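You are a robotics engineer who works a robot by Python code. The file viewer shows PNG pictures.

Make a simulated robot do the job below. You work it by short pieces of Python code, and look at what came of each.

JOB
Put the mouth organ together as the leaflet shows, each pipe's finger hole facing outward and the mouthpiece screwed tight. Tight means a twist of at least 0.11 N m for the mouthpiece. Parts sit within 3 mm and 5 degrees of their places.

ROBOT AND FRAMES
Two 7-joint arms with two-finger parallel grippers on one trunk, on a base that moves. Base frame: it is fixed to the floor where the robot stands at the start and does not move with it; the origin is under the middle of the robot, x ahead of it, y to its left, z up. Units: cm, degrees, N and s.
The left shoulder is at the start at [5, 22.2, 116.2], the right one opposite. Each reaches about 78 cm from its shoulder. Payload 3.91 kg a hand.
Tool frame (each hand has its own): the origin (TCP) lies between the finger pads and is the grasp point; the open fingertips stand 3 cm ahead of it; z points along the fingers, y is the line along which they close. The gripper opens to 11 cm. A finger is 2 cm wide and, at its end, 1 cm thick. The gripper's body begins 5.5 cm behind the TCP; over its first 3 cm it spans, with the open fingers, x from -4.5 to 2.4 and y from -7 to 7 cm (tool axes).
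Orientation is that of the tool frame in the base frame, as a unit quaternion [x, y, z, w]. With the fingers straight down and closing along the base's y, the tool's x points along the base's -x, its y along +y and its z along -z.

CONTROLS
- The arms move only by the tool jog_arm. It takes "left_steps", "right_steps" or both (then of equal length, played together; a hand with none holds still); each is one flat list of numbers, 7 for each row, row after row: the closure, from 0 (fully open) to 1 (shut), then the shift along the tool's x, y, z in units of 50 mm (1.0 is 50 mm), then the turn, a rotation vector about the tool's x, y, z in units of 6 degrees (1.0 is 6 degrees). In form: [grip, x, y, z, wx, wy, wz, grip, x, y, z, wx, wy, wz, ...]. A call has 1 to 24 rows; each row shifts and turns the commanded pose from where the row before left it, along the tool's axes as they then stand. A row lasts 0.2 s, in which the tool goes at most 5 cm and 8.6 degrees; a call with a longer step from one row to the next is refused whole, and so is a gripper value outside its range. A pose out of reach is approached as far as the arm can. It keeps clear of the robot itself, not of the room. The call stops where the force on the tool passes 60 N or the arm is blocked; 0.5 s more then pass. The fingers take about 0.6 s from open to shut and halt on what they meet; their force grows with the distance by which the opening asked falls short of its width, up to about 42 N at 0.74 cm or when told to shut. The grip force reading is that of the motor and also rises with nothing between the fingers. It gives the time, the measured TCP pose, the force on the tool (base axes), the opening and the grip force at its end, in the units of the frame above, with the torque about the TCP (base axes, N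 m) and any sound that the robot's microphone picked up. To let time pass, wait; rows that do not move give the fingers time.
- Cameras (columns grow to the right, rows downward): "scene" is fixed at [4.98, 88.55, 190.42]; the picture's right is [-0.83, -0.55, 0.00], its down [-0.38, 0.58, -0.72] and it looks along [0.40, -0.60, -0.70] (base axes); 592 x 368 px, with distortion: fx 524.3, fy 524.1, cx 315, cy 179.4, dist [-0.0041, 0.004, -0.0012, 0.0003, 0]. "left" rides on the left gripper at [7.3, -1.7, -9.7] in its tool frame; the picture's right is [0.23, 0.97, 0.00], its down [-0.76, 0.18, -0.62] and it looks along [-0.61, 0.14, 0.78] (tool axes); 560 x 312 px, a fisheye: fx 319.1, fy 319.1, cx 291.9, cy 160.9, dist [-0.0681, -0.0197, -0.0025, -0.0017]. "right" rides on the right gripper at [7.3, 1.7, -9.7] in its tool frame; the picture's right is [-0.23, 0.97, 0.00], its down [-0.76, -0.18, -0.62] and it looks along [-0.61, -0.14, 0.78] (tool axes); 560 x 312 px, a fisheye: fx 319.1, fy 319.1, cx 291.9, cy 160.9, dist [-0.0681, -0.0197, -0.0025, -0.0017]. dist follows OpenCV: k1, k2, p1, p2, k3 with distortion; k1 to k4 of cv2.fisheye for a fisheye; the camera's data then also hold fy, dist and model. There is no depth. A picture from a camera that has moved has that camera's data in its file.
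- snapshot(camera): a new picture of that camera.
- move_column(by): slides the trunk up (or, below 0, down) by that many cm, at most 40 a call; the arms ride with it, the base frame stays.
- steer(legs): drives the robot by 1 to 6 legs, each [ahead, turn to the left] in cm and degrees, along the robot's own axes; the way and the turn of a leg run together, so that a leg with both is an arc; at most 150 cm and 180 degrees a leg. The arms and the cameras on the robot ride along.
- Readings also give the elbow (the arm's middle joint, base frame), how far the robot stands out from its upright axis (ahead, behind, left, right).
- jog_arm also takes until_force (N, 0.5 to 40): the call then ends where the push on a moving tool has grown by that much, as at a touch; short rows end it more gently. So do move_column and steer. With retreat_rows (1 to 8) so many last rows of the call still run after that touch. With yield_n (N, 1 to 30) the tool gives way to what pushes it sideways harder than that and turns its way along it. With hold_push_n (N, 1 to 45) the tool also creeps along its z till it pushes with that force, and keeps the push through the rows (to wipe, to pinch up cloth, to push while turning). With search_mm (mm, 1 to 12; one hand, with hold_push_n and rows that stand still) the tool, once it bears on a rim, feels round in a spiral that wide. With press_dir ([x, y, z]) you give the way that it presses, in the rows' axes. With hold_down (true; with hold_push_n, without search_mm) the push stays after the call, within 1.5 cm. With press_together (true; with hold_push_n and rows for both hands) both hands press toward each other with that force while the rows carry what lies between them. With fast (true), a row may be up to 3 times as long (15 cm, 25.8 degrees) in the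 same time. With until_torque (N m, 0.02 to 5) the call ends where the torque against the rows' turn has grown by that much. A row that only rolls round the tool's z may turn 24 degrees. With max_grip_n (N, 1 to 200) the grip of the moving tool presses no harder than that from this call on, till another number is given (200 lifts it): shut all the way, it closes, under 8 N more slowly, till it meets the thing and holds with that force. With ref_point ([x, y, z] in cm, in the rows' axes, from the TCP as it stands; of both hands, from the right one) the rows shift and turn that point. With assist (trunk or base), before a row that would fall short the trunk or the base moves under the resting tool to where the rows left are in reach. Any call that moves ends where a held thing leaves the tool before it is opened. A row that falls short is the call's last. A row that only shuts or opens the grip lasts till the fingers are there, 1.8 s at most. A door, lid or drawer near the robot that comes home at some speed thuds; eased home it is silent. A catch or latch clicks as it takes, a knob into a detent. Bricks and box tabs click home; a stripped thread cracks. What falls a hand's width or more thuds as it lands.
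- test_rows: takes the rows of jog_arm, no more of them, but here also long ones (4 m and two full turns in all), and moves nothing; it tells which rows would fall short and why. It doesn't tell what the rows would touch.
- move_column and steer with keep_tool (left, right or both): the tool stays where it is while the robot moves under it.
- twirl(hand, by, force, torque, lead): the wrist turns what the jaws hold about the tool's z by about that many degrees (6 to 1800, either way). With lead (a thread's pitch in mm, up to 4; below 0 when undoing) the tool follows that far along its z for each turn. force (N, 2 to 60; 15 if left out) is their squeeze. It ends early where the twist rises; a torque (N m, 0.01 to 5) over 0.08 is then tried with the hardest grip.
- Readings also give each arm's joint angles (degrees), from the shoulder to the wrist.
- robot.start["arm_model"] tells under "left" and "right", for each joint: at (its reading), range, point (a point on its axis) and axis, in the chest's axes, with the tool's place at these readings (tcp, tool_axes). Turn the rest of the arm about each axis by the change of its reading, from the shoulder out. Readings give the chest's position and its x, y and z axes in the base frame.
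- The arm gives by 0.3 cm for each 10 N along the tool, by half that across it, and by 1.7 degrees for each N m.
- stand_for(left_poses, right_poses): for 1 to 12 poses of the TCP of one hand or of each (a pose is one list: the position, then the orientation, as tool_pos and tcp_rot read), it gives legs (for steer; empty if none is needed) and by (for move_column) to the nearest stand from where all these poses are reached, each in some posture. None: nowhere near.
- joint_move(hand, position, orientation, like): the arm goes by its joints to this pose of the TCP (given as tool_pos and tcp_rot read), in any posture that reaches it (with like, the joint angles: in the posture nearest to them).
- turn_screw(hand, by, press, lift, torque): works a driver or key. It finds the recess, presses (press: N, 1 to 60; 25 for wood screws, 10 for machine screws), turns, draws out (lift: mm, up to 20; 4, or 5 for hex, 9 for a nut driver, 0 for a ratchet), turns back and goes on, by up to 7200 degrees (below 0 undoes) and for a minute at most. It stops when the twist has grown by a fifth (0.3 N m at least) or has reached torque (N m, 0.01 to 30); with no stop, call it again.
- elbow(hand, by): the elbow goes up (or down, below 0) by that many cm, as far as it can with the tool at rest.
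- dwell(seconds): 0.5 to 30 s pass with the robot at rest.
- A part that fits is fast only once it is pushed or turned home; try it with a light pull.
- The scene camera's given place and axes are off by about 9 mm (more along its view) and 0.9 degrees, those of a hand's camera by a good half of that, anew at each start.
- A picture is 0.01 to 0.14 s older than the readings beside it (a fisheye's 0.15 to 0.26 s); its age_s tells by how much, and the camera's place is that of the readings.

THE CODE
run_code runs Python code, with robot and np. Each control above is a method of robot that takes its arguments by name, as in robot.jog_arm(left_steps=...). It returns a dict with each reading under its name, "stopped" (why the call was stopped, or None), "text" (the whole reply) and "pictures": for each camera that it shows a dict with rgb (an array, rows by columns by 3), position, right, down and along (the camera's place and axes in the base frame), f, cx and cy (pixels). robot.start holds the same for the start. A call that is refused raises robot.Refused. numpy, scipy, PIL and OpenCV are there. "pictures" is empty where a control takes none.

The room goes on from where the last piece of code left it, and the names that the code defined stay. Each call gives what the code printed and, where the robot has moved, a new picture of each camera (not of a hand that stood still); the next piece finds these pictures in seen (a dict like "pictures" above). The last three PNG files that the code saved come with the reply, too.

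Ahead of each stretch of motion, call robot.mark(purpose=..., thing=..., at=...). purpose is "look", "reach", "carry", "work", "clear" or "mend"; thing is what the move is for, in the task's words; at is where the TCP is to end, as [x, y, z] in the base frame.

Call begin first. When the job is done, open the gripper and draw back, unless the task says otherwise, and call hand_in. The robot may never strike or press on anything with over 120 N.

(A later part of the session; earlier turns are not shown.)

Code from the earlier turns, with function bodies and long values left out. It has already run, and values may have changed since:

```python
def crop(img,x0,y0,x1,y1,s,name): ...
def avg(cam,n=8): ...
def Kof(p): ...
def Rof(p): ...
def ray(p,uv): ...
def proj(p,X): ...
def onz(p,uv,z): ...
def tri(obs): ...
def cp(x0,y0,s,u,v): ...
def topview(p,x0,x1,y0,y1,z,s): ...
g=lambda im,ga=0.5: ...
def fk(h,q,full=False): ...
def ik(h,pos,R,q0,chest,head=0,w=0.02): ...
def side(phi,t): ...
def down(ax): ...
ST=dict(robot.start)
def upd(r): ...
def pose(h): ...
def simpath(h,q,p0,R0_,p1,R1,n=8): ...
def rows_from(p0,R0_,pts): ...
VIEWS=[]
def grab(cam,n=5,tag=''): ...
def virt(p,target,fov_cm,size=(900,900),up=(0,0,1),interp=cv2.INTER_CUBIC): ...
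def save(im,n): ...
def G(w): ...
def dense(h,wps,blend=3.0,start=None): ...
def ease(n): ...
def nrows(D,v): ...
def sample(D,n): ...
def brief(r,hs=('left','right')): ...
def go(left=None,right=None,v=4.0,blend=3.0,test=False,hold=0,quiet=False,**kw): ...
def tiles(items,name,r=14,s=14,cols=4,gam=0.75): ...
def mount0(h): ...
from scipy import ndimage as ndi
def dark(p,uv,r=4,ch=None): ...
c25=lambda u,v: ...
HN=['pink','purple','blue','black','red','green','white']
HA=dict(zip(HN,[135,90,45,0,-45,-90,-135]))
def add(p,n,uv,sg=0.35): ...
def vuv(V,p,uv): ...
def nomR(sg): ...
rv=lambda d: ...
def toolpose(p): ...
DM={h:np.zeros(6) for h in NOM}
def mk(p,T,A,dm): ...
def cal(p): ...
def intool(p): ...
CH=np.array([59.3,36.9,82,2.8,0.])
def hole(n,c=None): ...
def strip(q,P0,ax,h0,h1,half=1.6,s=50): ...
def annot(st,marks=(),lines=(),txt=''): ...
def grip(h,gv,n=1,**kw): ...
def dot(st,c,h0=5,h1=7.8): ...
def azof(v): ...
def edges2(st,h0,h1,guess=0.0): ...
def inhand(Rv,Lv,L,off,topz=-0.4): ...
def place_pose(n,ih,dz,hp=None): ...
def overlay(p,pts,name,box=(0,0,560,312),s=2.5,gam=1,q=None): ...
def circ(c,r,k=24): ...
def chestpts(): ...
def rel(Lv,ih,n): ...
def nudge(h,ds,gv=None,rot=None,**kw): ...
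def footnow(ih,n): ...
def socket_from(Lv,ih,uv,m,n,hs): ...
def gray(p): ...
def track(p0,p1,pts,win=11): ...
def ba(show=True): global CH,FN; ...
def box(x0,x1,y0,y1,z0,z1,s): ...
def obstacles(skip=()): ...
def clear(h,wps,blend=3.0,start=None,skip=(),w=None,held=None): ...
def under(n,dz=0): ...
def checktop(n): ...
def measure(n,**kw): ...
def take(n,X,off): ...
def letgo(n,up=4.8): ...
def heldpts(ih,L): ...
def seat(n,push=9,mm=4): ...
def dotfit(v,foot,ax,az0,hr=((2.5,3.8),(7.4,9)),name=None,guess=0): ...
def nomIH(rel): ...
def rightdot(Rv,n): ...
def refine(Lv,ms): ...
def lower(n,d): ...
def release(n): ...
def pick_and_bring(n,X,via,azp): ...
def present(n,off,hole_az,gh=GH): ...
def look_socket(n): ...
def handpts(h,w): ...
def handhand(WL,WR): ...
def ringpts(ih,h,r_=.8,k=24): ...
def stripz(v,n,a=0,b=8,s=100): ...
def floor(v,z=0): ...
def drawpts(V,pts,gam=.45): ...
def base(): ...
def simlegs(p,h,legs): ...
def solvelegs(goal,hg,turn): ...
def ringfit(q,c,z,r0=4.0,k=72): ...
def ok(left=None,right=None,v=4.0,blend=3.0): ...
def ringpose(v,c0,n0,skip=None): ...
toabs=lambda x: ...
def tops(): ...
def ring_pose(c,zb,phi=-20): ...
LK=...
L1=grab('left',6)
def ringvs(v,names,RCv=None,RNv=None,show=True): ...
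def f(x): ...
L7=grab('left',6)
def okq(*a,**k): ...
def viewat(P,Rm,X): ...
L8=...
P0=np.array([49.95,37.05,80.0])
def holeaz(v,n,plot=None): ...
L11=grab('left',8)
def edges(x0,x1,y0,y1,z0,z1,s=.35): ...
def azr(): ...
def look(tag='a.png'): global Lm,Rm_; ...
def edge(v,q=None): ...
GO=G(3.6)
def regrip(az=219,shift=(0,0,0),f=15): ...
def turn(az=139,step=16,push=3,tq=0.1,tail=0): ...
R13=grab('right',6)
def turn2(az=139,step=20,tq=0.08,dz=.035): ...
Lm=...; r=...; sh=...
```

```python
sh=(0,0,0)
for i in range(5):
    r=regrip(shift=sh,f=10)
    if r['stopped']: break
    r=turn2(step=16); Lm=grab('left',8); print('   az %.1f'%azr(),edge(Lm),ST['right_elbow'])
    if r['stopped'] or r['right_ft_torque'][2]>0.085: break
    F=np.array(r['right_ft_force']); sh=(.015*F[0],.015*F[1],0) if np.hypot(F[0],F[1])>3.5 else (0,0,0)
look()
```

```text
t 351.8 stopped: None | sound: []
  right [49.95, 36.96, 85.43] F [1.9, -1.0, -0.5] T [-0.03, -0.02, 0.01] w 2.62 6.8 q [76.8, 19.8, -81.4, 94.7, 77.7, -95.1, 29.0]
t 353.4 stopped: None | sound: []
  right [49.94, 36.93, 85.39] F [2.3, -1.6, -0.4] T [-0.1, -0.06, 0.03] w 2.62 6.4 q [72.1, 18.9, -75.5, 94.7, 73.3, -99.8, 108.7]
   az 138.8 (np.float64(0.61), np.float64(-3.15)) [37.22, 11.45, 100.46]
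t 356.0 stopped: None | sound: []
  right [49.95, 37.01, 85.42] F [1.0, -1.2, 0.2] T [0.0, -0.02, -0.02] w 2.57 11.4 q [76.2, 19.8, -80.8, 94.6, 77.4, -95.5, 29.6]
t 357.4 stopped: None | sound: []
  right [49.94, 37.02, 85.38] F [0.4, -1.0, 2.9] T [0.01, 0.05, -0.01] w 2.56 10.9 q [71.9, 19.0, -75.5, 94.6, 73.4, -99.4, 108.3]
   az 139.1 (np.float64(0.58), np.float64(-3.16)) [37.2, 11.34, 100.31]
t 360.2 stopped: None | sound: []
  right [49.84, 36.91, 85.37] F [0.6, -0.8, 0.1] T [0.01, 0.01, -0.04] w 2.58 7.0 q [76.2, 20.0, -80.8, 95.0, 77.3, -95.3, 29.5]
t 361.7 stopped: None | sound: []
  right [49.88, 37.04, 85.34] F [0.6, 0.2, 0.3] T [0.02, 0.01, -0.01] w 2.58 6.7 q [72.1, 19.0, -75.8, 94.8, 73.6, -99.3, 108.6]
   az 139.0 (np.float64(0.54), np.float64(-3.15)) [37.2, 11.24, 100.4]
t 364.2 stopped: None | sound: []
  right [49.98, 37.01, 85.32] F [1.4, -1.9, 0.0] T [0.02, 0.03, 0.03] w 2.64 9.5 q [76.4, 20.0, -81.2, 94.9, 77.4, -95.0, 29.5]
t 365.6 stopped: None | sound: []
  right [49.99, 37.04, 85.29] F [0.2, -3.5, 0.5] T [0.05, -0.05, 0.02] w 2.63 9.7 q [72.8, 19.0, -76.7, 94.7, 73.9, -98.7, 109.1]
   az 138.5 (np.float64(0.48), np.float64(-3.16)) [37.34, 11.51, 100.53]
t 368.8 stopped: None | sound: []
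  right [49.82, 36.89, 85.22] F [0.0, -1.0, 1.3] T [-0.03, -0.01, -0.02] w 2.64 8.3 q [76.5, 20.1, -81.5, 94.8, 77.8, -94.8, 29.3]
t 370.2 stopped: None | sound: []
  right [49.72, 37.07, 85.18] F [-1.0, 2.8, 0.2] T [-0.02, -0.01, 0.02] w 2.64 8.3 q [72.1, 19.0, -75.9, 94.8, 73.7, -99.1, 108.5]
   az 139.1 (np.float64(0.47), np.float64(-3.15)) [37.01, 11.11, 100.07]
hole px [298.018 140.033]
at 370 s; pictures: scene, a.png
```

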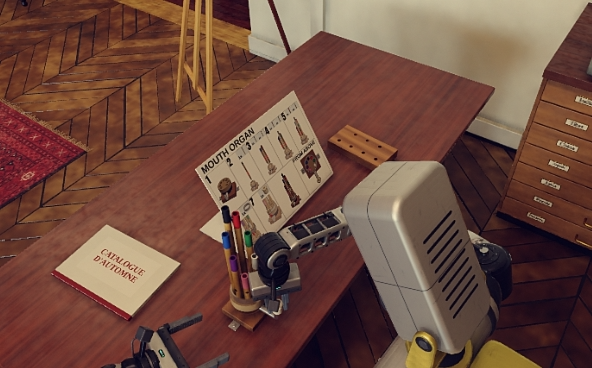

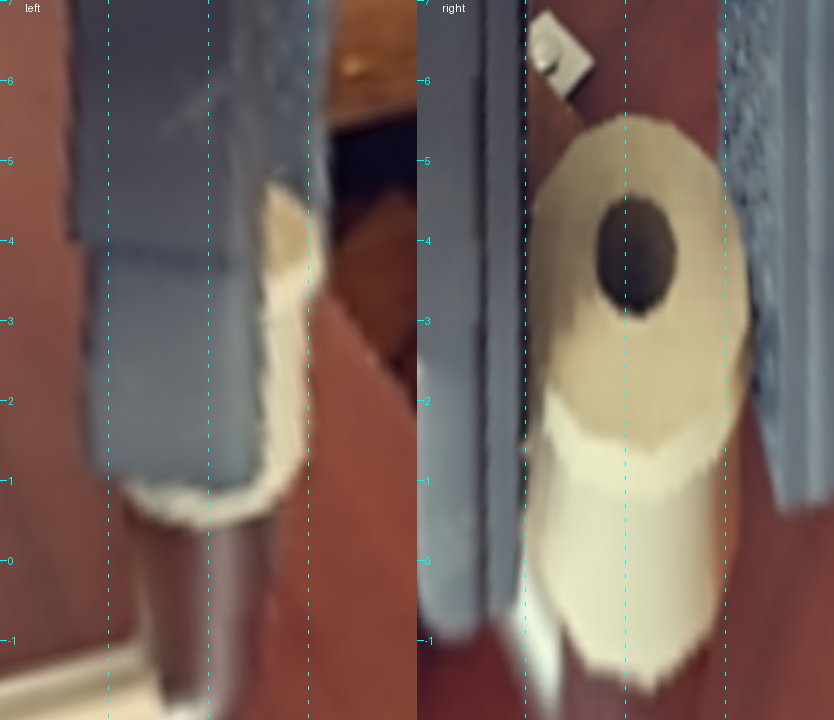

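```python
sh=(.06,.04,0)
for i in range(4):
    r=regrip(shift=sh,f=11)
    if r['stopped']: break
    r=turn2(step=13.4); Lm=grab('left',8); print('   az %.1f'%azr(),edge(Lm),dark(grab('right',3),(297.1,136.3),16))
    if r['stopped'] or r['right_ft_torque'][2]>0.085: break
    sh=(0,0,0)
look()
```

```text
t 373.3 stopped: None | sound: []
  right [49.88, 36.97, 85.17] F [0.2, -0.7, 0.3] T [-0.01, 0.0, -0.03] w 2.58 11.5 q [76.4, 20.0, -81.5, 94.7, 77.5, -94.7, 29.7]
t 375.0 stopped: None | sound: []
  right [49.88, 37.0, 85.14] F [-0.2, -0.6, 1.8] T [0.0, 0.05, 0.04] w 2.55 11.3 q [71.8, 18.9, -75.5, 94.6, 73.2, -99.4, 108.4]
   az 139.0 (np.float64(0.43), np.float64(-3.16)) [297.606 138.245]
t 377.5 stopped: None | sound: []
  right [49.88, 36.97, 85.13] F [0.3, -1.2, -0.3] T [-0.03, -0.04, -0.04] w 2.54 7.4 q [77.0, 20.1, -82.2, 94.7, 78.0, -94.1, 29.6]
t 378.5 stopped: stopped in row 3 (right hand): the torque grew by the amount asked; the commanded pose is now the measured one | sound: []
  right [49.87, 36.98, 85.12] F [0.6, 0.3, 0.2] T [-0.01, -0.01, -0.14] w 2.56 7.9 q [75.5, 19.8, -80.3, 94.7, 76.7, -95.6, 47.6]
   az 200.6 (np.float64(0.43), np.float64(-3.16)) [297.669 137.493]
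hole px [297.734 137.484]
at 379 s; pictures: scene, right, a.png
```

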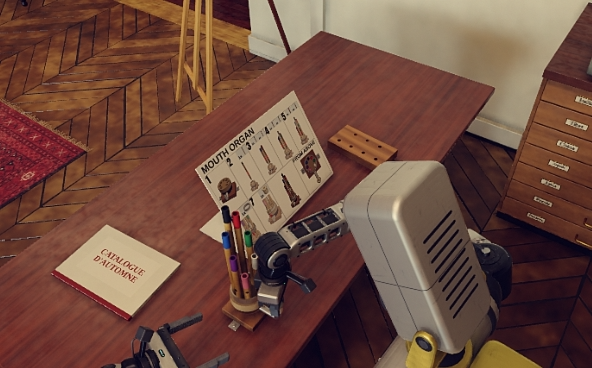

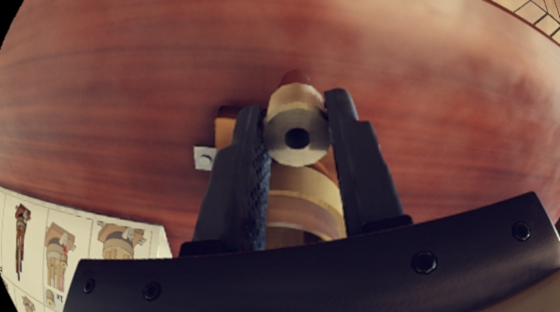

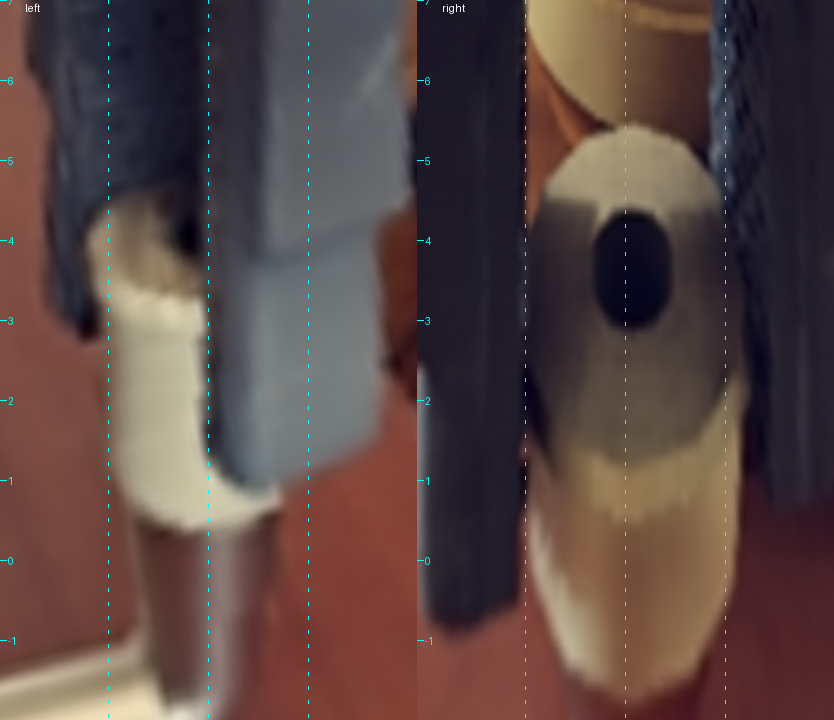

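```python
def tq(n=12):
    T=[]
    for i in range(n):
        s=robot.snapshot(camera='scene')
        if 'right_ft_torque' not in s: return None
        T.append(s['right_ft_torque'][2])
    return np.mean(T).round(3),np.std(T).round(3)
print(tq())
hist=[]
for i in range(8):
    r=upd(robot.jog_arm(right_steps=[1,0,0,0,0,0,0.6/6]*2,max_grip_n=13))
    t=tq(); print(i,r['stopped'],r['time'],'az %.1f'%azr(),r['right_ft_torque'],t,r['right_grip_width'],r['right_grip_force'],[l for l in r['text'].split('\n') if 'sound' in l or 'heard' in l])
    hist.append(t[0] if t and t[1]>0 else r['right_ft_torque'][2])
    if hist[-1]>0.165 or r['stopped']: break
look()
```

```text
None
0 None 379.3 az 200.0 [-0.01, 0.02, 0.14] None 2.55 11.3 []
1 None 379.9 az 199.0 [-0.04, 0.0, 0.17] None 2.55 11.6 []
hole px [298.043 137.393]
at 380 s; pictures: scene, a.png
```

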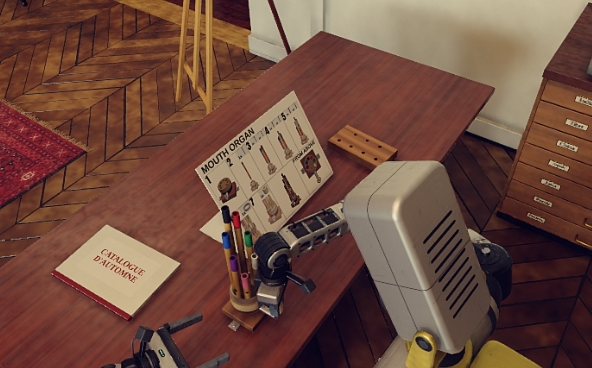

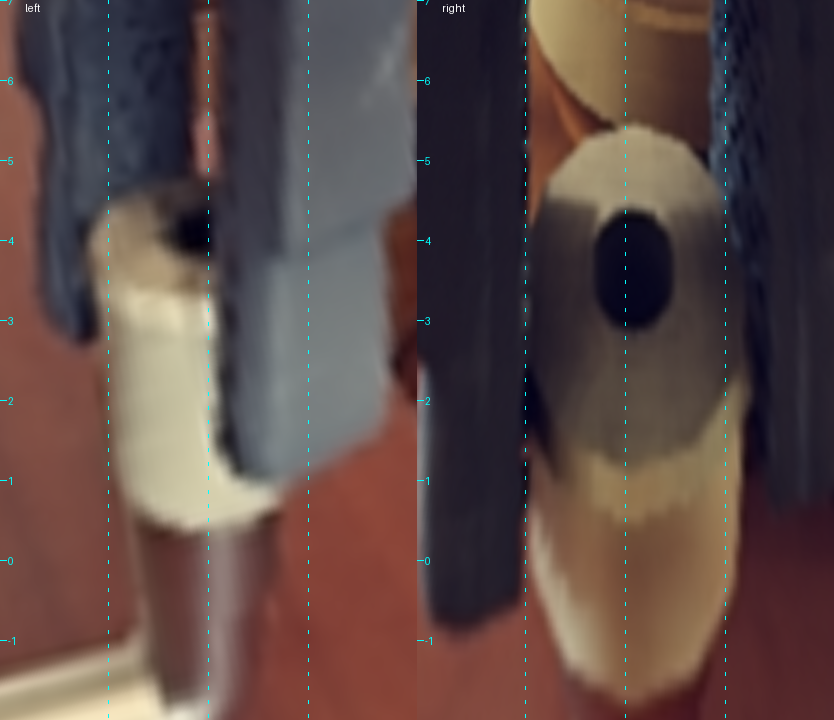

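```python
for i in range(3):
    r=upd(robot.dwell(seconds=0.5)); print(r['time'],'az %.1f'%azr(),r['right_ft_torque'],r.get('right_mean force'))
print(r['text'])
```

```text
380.4 az 198.6 [-0.02, -0.03, 0.12] [0.36, 0.09, -0.04]
380.9 az 198.6 [0.02, 0.0, 0.14] [0.27, -0.4, 0.14]
381.4 az 198.6 [0.04, 0.01, 0.11] [0.38, -0.21, 0.0]
time: 381.4
left_tool_pos: [55.05, 55.91, 90.09]
left_tcp_rot: [-0.447, 0.637, -0.36, -0.515]
left_ft_force: [-0.4, 0.2, 0.6]
left_mean force: [-0.31, 0.23, -0.43]
left_ft_torque: [-0.03, -0.01, 0.0]
left_grip_width: 10.63
left_grip_force: 0.1
left_joint angles: [98.3, 39.8, -137.6, 71.0, -163.0, -78.4, 54.7]
left_elbow: [39.25, 81.88, 110.66]
right_tool_pos: [49.87, 36.98, 85.12]
right_tcp_rot: [-0.162, 0.987, 0.0, 0.001]
right_ft_force: [0.3, 0.6, -1.3]
right_mean force: [0.38, -0.21, 0.0]
right_ft_torque: [0.04, 0.01, 0.11]
right_grip_width: 2.55
right_grip_force: 11.2
right_joint angles: [75.4, 19.8, -80.2, 94.7, 76.6, -95.7, 49.6]
right_elbow: [37.5, 10.72, 101.54]
trunk travel left (down, up): [-32.9, 15.4]
robot x, y, heading: [7.05, 44.03, -4.9]
stands out: [56.8, 29.3, 47.4, 36.5]
chest position: [7.28, 44.16, 108.7]
chest axes: [[0.9966, -0.0828, 0.0], [0.0828, 0.9966, 0.0], [0.0, 0.0, 1.0]]
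at 381 s; pictures: scene
```

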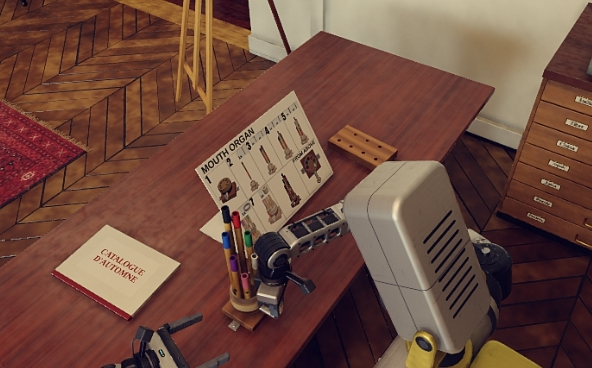

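```python
for i in range(3):
    r=upd(robot.jog_arm(right_steps=[1,0,0,0,0,0,1/6]*3,max_grip_n=15))
    print(i,r['stopped'],r['time'],'az %.1f'%azr(),r['right_ft_torque'],r['right_grip_width'],r['right_grip_force'],[l for l in r['text'].split('\n') if 'sound' in l or 'heard' in l])
    if r['right_ft_torque'][2]>0.185 or r['stopped']: break
for i in range(2):
    r=upd(robot.dwell(seconds=0.5)); print(r['time'],'az %.1f'%azr(),r['right_ft_torque'],r.get('right_mean force'))
look()
```

```text
0 None 382.2 az 195.7 [0.0, 0.03, 0.17] 2.53 12.3 []
1 None 383.0 az 192.9 [0.02, 0.0, 0.17] 2.53 13.1 []
2 None 383.8 az 190.0 [-0.03, -0.05, 0.18] 2.53 12.5 []
384.3 az 189.9 [0.01, -0.06, 0.2] [-0.18, 0.03, -0.25]
384.8 az 189.9 [0.01, 0.01, 0.21] [-0.24, -0.5, -0.06]
hole px [296.059 138.31 ]
at 385 s; pictures: scene, right, a.png
```

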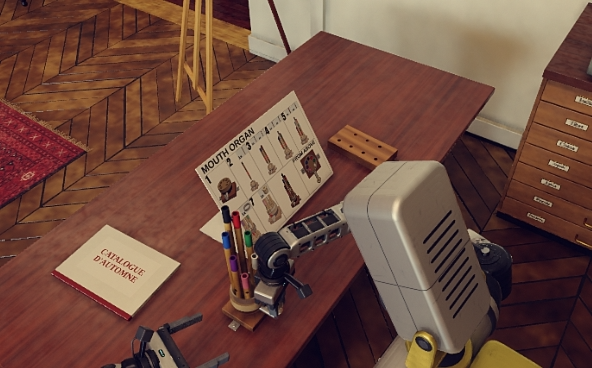

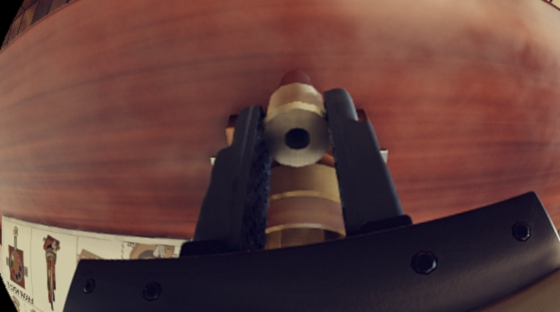

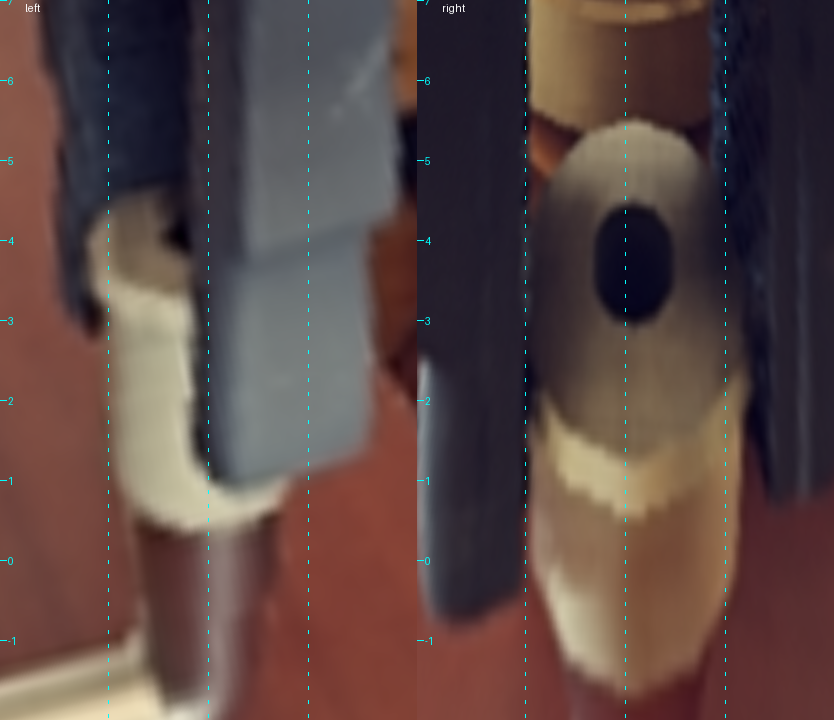

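```python
pr,Rr=pose('right')
def tilt(az,t):
    R=down(az); return R@rv([0,-t,0])
for az,t,P in [(270,20,[59,19,93]),(262,20,[57,19,93]),(255,15,[54,21,94])]:
    Rt=tilt(az,t); q=mk(Rm_,np.array(P,float),Rt,DM['right'])
    WR=[(pr+[0,0,3.5],Rr,G(4.5)),(pr+[-1,-7,6.5],down(205),G(7)),(np.array(P,float),Rt,G(10.8))]
    print(az,t,Rt[:,2],q['position'],[proj(q,hole(n)+[0,0,4.5]).round(0) for n in ['white','green','red','black']]); ok(None,WR); clear('right',WR,skip=('stud',))
```

```text
270 20 [ 0.     0.342 -0.94 ] [57.626  9.425 99.151] [array([347., 184.]), array([324., 183.]), array([303., 191.]), array([299., 201.])]
every row is in reach
clearance [((1.47, 0.03), ('body', 'white')), ((2.2, 0.02), ('body', 'pink')), ((3.26, 0.0), ('body', 'green')), ((3.46, 0.03), ('finger', 'chest')), ((4.28, 0.02), ('body', 'purple')), ((4.96, 0.05), ('finger', 'white'))]
262 20 [ 0.048  0.339 -0.94 ] [54.307  9.709 99.151] [array([349., 183.]), array([326., 184.]), array([307., 193.]), array([305., 203.])]
every row is in reach
clearance [((1.47, 0.04), ('body', 'white')), ((2.2, 0.03), ('body', 'pink')), ((3.26, 0.0), ('body', 'green')), ((3.46, 0.04), ('finger', 'chest')), ((4.28, 0.03), ('body', 'purple')), ((4.96, 0.05), ('finger', 'white'))]
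255 15 [ 0.067  0.25  -0.966] [ 50.343  12.66  100.962] [array([332., 184.]), array([307., 186.]), array([291., 197.]), array([293., 208.])]
every row is in reach
clearance [((1.47, 0.04), ('body', 'white')), ((2.2, 0.03), ('body', 'pink')), ((3.26, 0.0), ('body', 'green')), ((3.46, 0.04), ('finger', 'chest')), ((4.28, 0.03), ('body', 'purple')), ((4.96, 0.06), ('finger', 'white'))]
at 385 s; pictures: scene
```

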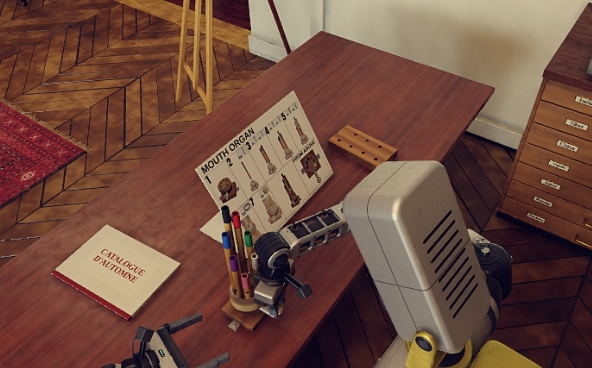

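```python
Rt=tilt(270,24); P=[59,18.5,93]
WR=[(pr+[0,0,4.5],Rr,G(4.5)),(pr+[-1,-7,6.5],down(203),G(7)),(np.array(P,float),Rt,G(10.8))]
robot.mark(purpose='clear',thing='mouthpiece',at=P)
r=grip('right',G(4.5))
clear('right',WR,blend=2.2,skip=('stud',))
if ST['right_grip_width']>4 and ok(None,WR,blend=2.2):
    r=go(None,WR,v=3.0,blend=2.2,hold=1)
    LF=grab('left',16); RF=grab('right',16); SF=grab('scene',10)
    crop(RF['rgb'],200,60,440,280,4.5,'a.png'); crop(LF['rgb'],100,0,300,160,6,'b.png'); crop(SF['rgb'],170,190,330,350,6,'c.png')
```

```text
t 385.3 stopped: None | sound: []
  left [55.05, 55.91, 90.1] F [0.2, 0.5, -0.5] T [0.0, -0.02, -0.02] w 10.63 0.0 q [98.2, 39.8, -137.6, 71.0, -163.0, -78.4, 54.7]
  right [49.93, 36.93, 85.38] F [-0.9, -0.3, 0.6] T [-0.01, 0.02, 0.0] w 4.5 0.0 q [74.8, 19.8, -79.2, 94.8, 76.0, -96.3, 58.8]
clearance [((1.44, 0.0), ('body', 'white')), ((2.13, 0.0), ('body', 'pink')), ((3.25, 0.0), ('body', 'green')), ((3.45, 0.0), ('finger', 'chest')), ((4.22, 0.0), ('body', 'purple')), ((4.9, 0.0), ('finger', 'white'))]
every row is in reach
t 389.8 stopped: None | sound: []
  right [58.89, 18.53, 92.83] F [-0.4, -0.3, -0.6] T [-0.05, -0.01, 0.03] w 10.82 0.1 q [76.1, 40.2, -62.6, 72.1, 96.1, -93.8, -64.0]
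   err right [-0.11  0.03 -0.17] [0.082 0.062 0.096]
at 390 s; pictures: scene, right, a.png, b.png, c.png
```

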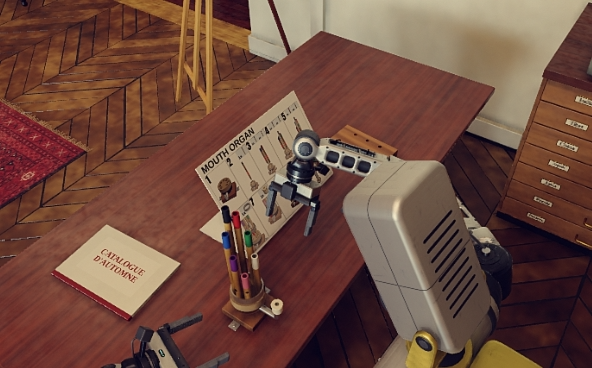

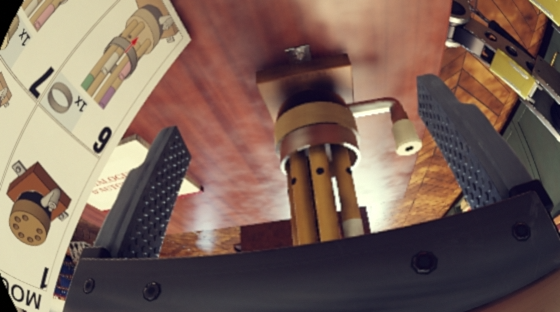

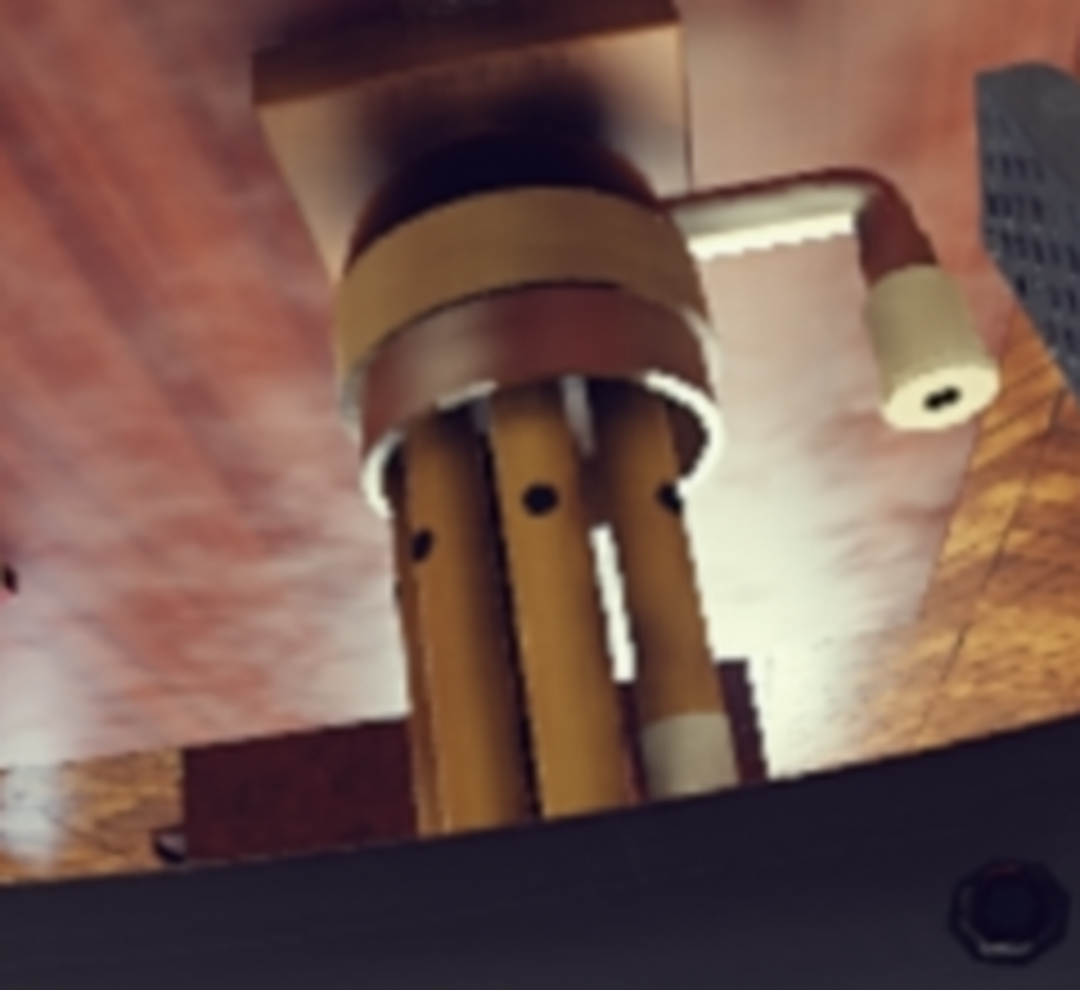

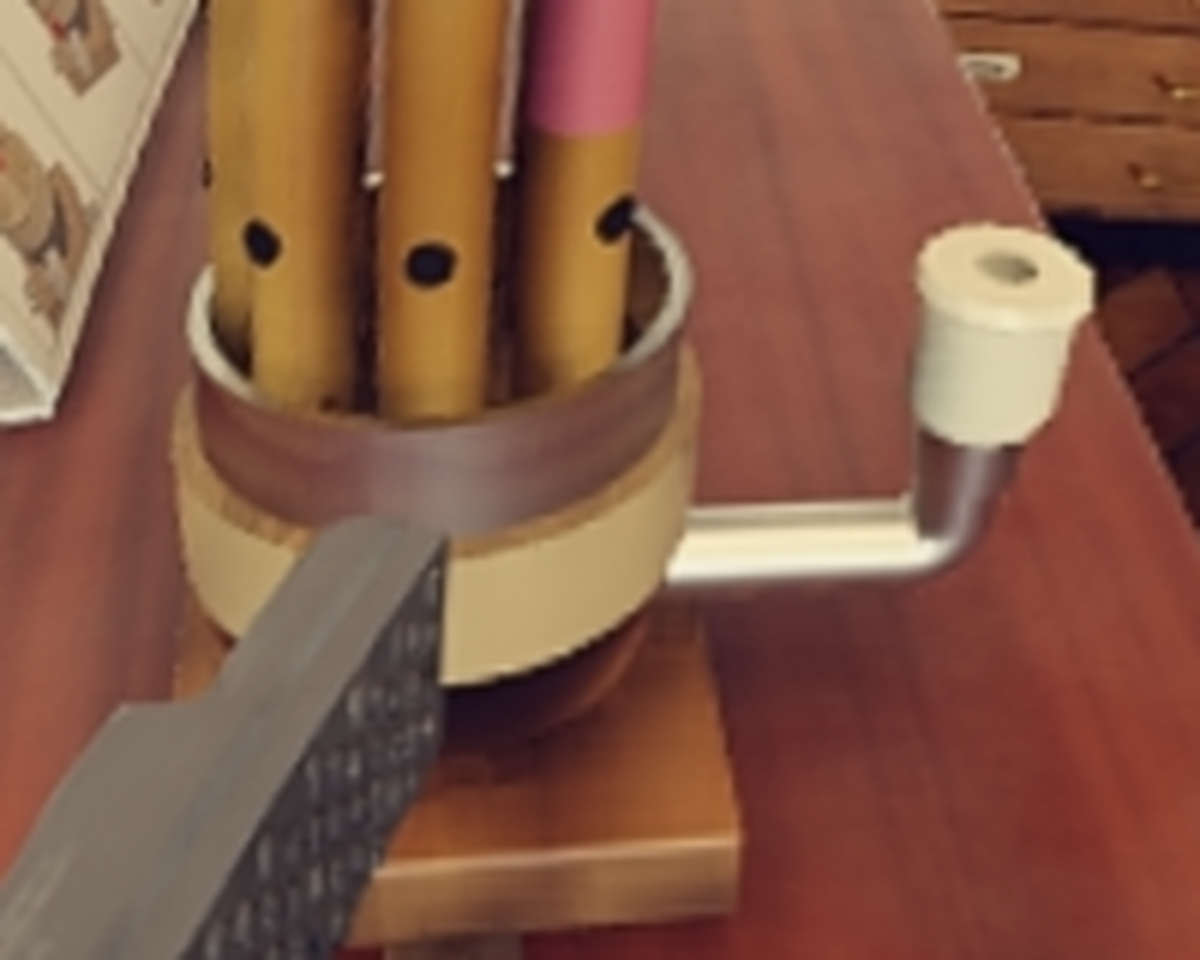

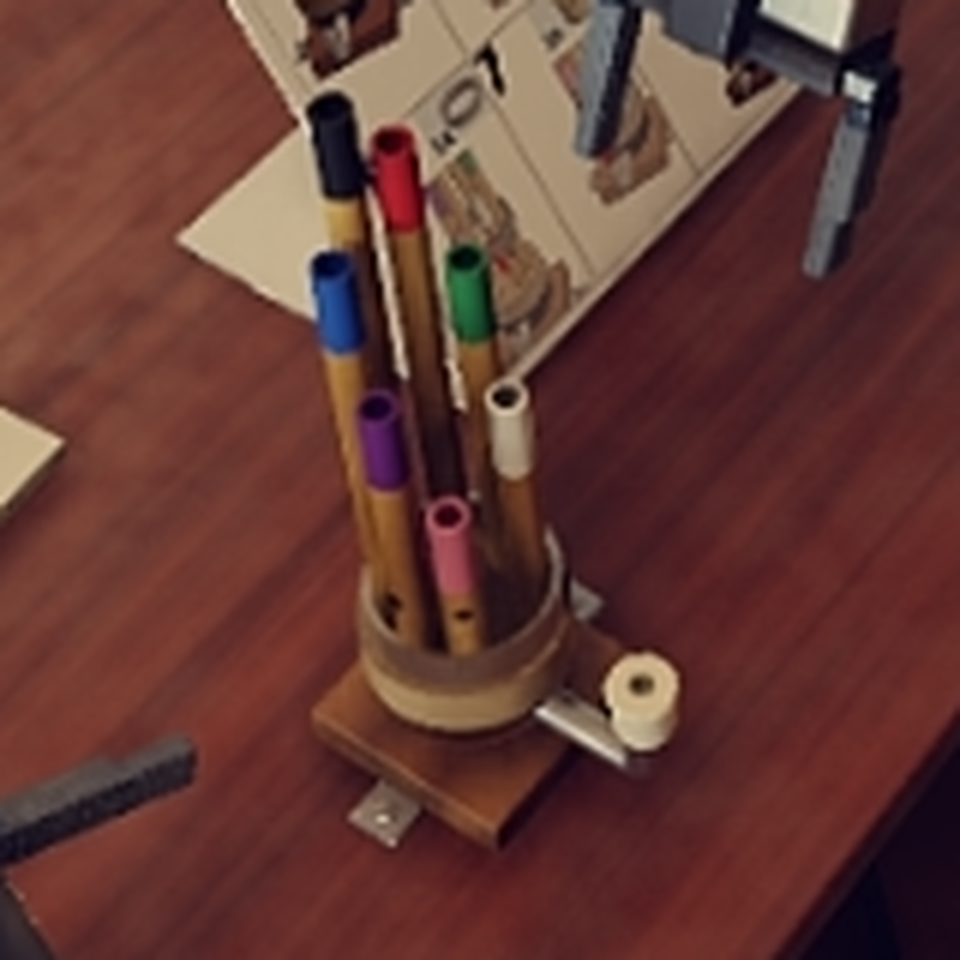

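```python
ims=[]
def st2(v,n,gam=.65,a=2,b=6.6):
    st=strip(cal(v),hole(n),[0,0,1],a,b,half=1.3,s=100); st['im']=g(st['im'],gam); return annot(st,lines=(-.8,0,.8),txt='%s %.1f'%(n,azof(st['n'])))
V139=[v for v in VIEWS if v['cam']=='right' and abs(azof(v['rpose'][1][:,0])%360-139)<2 and abs(v['rpose'][0][0]-49.9)<.5]
print(len(V139))
top=np.hstack([st2(RF,n) for n in ['white','green','red','black']]+[st2(V139[3],'pink',a=1,b=5.6)[:460]])
bot=np.hstack([st2(LF,n) for n in ['black','blue','purple','pink']]+[st2(L7,'purple')])
save(np.vstack([top,bot]),'a.png')
def holeu(v,n,u0,h0):
    st=strip(cal(v),hole(n),[0,0,1],1,7,half=1.3,s=100); us,hs=st['us'],st['hs']; ch=st['im'][...,0]
    box=(np.abs(us-u0)<.5)[None]&(np.abs(hs-h0)<.65)[:,None]; th=(ch[box].min()+np.percentile(ch[box],60))/2
    lab,_=ndi.label((ch<th)&box); m=lab==lab[np.abs(hs-h0).argmin(),np.abs(us-u0).argmin()]; UU,HH=np.meshgrid(us,hs)
    return st,UU[m].mean(),HH[m].mean()
for v,n,u0,h0 in [(RF,'green',.05,4.1),(LF,'purple',-.15,4.15)]:
    st,u,h=holeu(v,n,u0,h0); _,o=holeaz(v,n); print(n,azof(st['n']),u,h,o.tolist())
pts=[]
for z,r_ in [(81.8,4.45),(81.8,4.05),(83.83,3.9)]:
    for a in np.linspace(0,2*np.pi,60,endpoint=False): pts.append([CH[0]+.1+r_*np.cos(a),CH[1]+r_*np.sin(a),z])
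overlay(RF,pts,'b.png',(260,80,380,200),7,gam=.7); overlay(LF,pts,'c.png',(115,10,235,130),7,gam=.8)
```

```text
7
green -93.4478616254789 0.06463281958295558 4.170423088546388 [[-0.73, 0.91], [-1.06, 0.88], [-0.72, 0.88], [-0.81, 0.86], [-0.85, 0.88]]
purple 89.74411402168653 -0.12127733333333332 4.160973333333334 [[-0.88, 0.69], [-0.87, 0.73], [-0.86, 0.74], [-0.86, 0.74], [-1.01, 0.92]]
at 390 s; pictures: a.png, b.png, c.png
```

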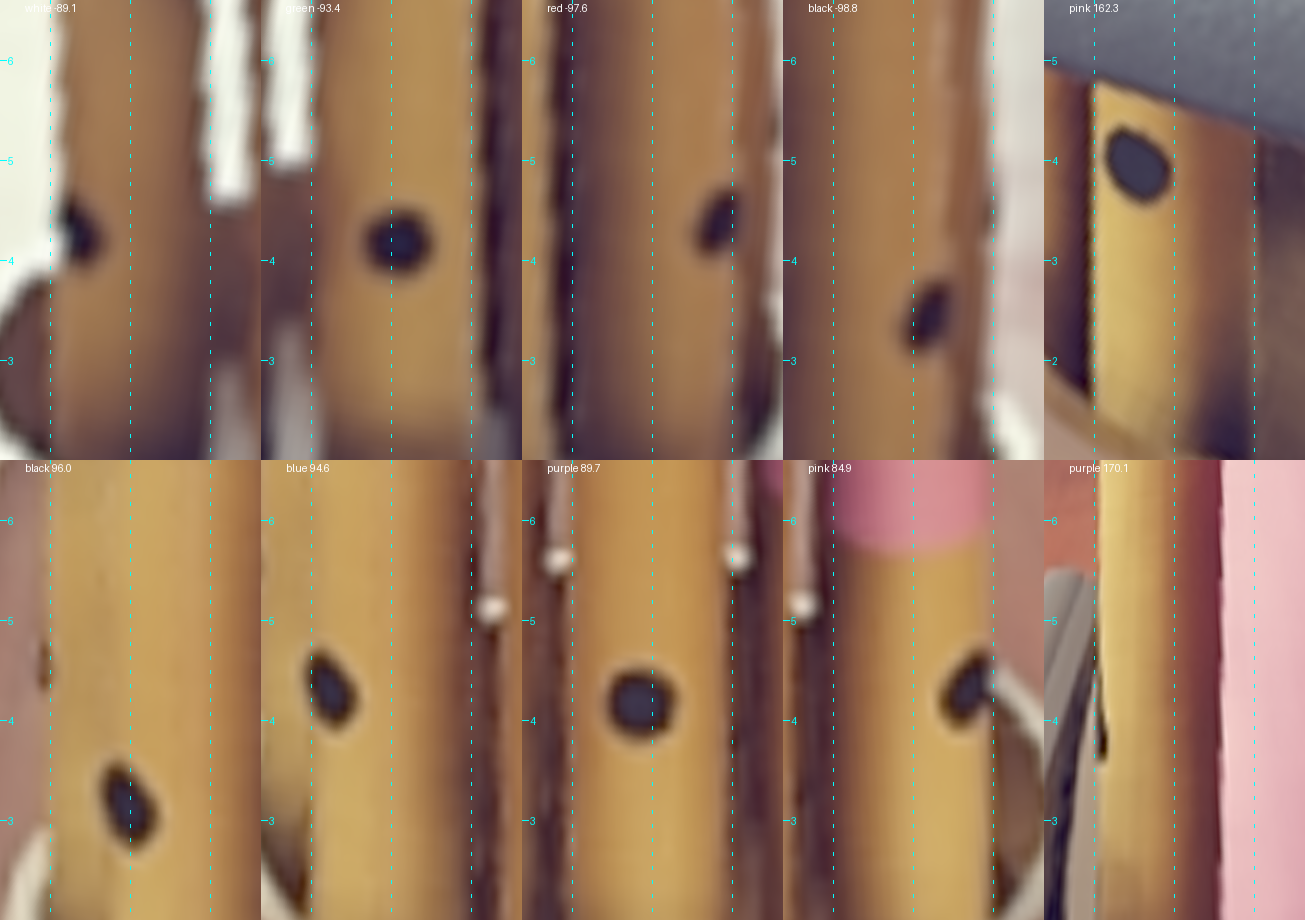

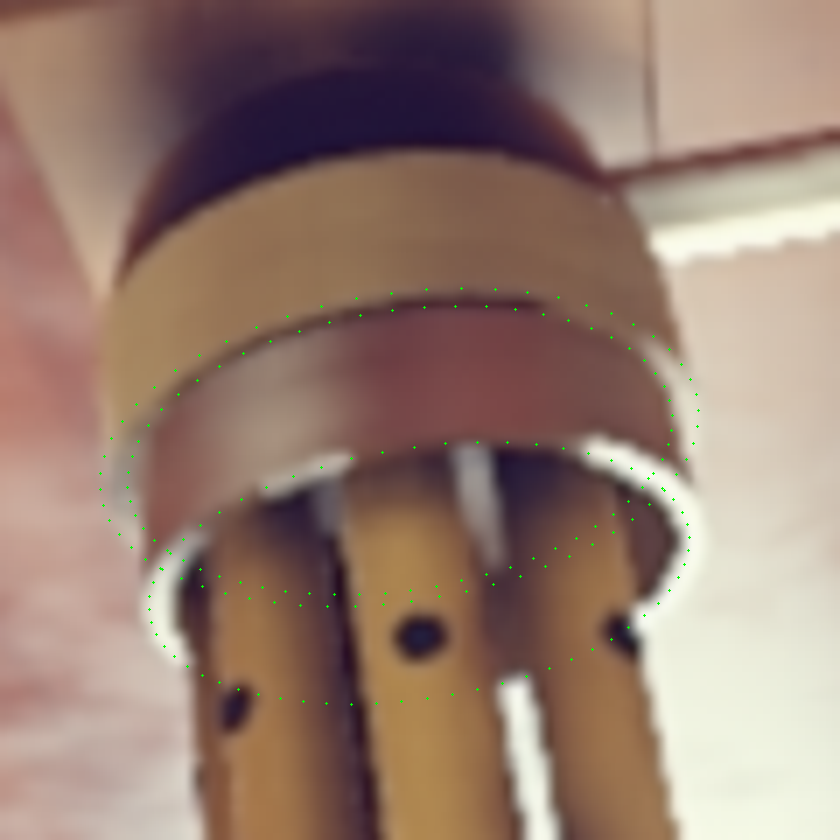

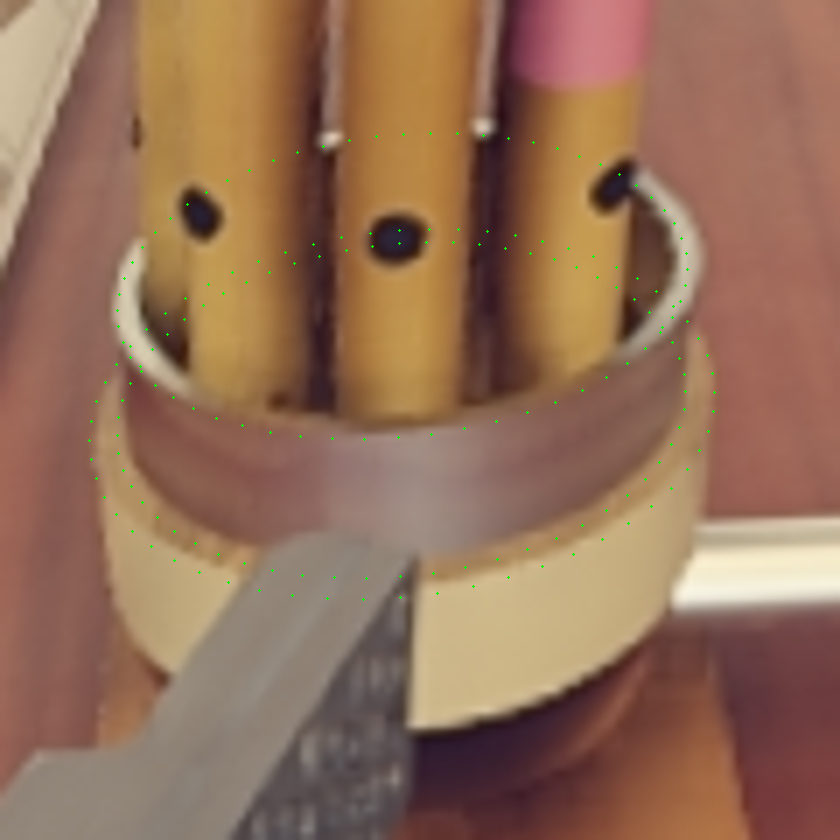

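```python
print(HA,CH,LK['id'],L1['id'],L8['id'])
cand={}
for n in HN:
    cand[n]=[]
    a=np.radians(HA[n] if isinstance(HA,dict) else HA[HN.index(n)]); o=np.array([np.cos(a),np.sin(a),0]); X=hole(n)+[0,0,4.5]+.8*o
    last=None
    for v in VIEWS:
        if v['cam']=='scene': continue
        q=cal(v); d=q['position']-X; D=np.linalg.norm(d); off=np.degrees(np.arccos(d[:2]@o[:2]/np.linalg.norm(d[:2]))); uv=proj(q,X)
        if D<36 and off<75 and 5<uv[0]<555 and 5<uv[1]<262 and (X-q['position'])@q['along']>0:
            if last is not None and np.linalg.norm(last-q['position'])<.6: continue
            last=q['position']; cand[n].append((v['id'],v['cam'][0],v['tag'],round(D),round(off),round(np.degrees(np.arcsin(d[2]/D)))))
    print(n,cand[n])
```

```text
{'pink': 135, 'purple': 90, 'blue': 45, 'black': 0, 'red': -45, 'green': -90, 'white': -135} [59.086 36.912 81.799  2.805 -0.537] 157 160 172
pink [(32, 'l', '', 14, 65, 60), (36, 'l', '', 12, 64, 54), (54, 'l', '', 15, 55, 56), (57, 'l', '', 13, 53, 48), (83, 'l', '', 14, 5, 59), (86, 'l', '', 12, 3, 52), (111, 'l', '', 15, 59, 54), (114, 'l', '', 14, 58, 47), (126, 'l', '', 15, 44, 58), (129, 'l', '', 13, 47, 53), (130, 'l', '', 18, 38, 40), (154, 'l', '', 35, 18, 36), (163, 'l', '', 29, 16, 84), (164, 'l', '', 23, 23, 83), (165, 'l', '', 22, 17, 82), (168, 'l', '', 16, 21, 79), (169, 'l', '', 10, 23, 72), (172, 'l', '', 27, 52, 30), (175, 'r', '', 19, 50, 44), (176, 'l', '', 27, 52, 30), (178, 'r', '', 16, 49, 33), (181, 'l', '', 27, 52, 30), (182, 'r', '', 14, 30, 37), (184, 'l', '', 27, 52, 30), (186, 'r', '', 14, 29, 37), (187, 'l', '', 27, 52, 30), (188, 'r', '', 14, 29, 36), (189, 'l', '', 27, 51, 30), (190, 'r', '', 14, 29, 37), (191, 'l', '', 27, 51, 30), (196, 'r', '', 14, 29, 36), (197, 'l', '', 26, 52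, 30), (203, 'r', '', 14, 29, 35), (204, 'l', '', 27, 52, 30), (205, 'r', '', 14, 30, 35), (206, 'l', '', 27, 52, 30)]
purple [(29, 'l', '', 14, 3, 69), (32, 'l', '', 13, 1, 66), (36, 'l', '', 11, 3, 60), (54, 'l', '', 14, 9, 59), (57, 'l', '', 12, 11, 52), (83, 'l', '', 15, 58, 55), (86, 'l', '', 13, 59, 48), (154, 'l', '', 35, 33, 35), (172, 'l', '', 26, 0, 31)]
blue [(29, 'l', '', 15, 70, 63), (32, 'l', '', 14, 67, 60), (36, 'l', '', 12, 68, 53), (54, 'l', '', 15, 69, 54), (57, 'l', '', 13, 70, 45), (172, 'l', '', 27, 51, 30)]
black []
red [(215, 'r', '', 29, 54, 25)]
green [(70, 'l', '', 14, 35, 61), (73, 'l', '', 12, 33, 54), (133, 'l', '', 26, 71, 57), (170, 'r', '', 36, 28, 33), (215, 'r', '', 28, 4, 26)]
white [(70, 'l', '', 14, 33, 61), (73, 'l', '', 12, 34, 54), (96, 'l', '', 14, 32, 61), (99, 'l', '', 12, 31, 55), (111, 'l', '', 15, 64, 54), (114, 'l', '', 14, 64, 46), (130, 'l', '', 19, 72, 37), (133, 'l', '', 25, 17, 61), (170, 'r', '', 36, 22, 34), (175, 'r', '', 19, 61, 43), (183, 'r', '', 15, 42, 34), (215, 'r', '', 29, 47, 25)]
at 390 s; pictures: none, as the robot has not moved
```

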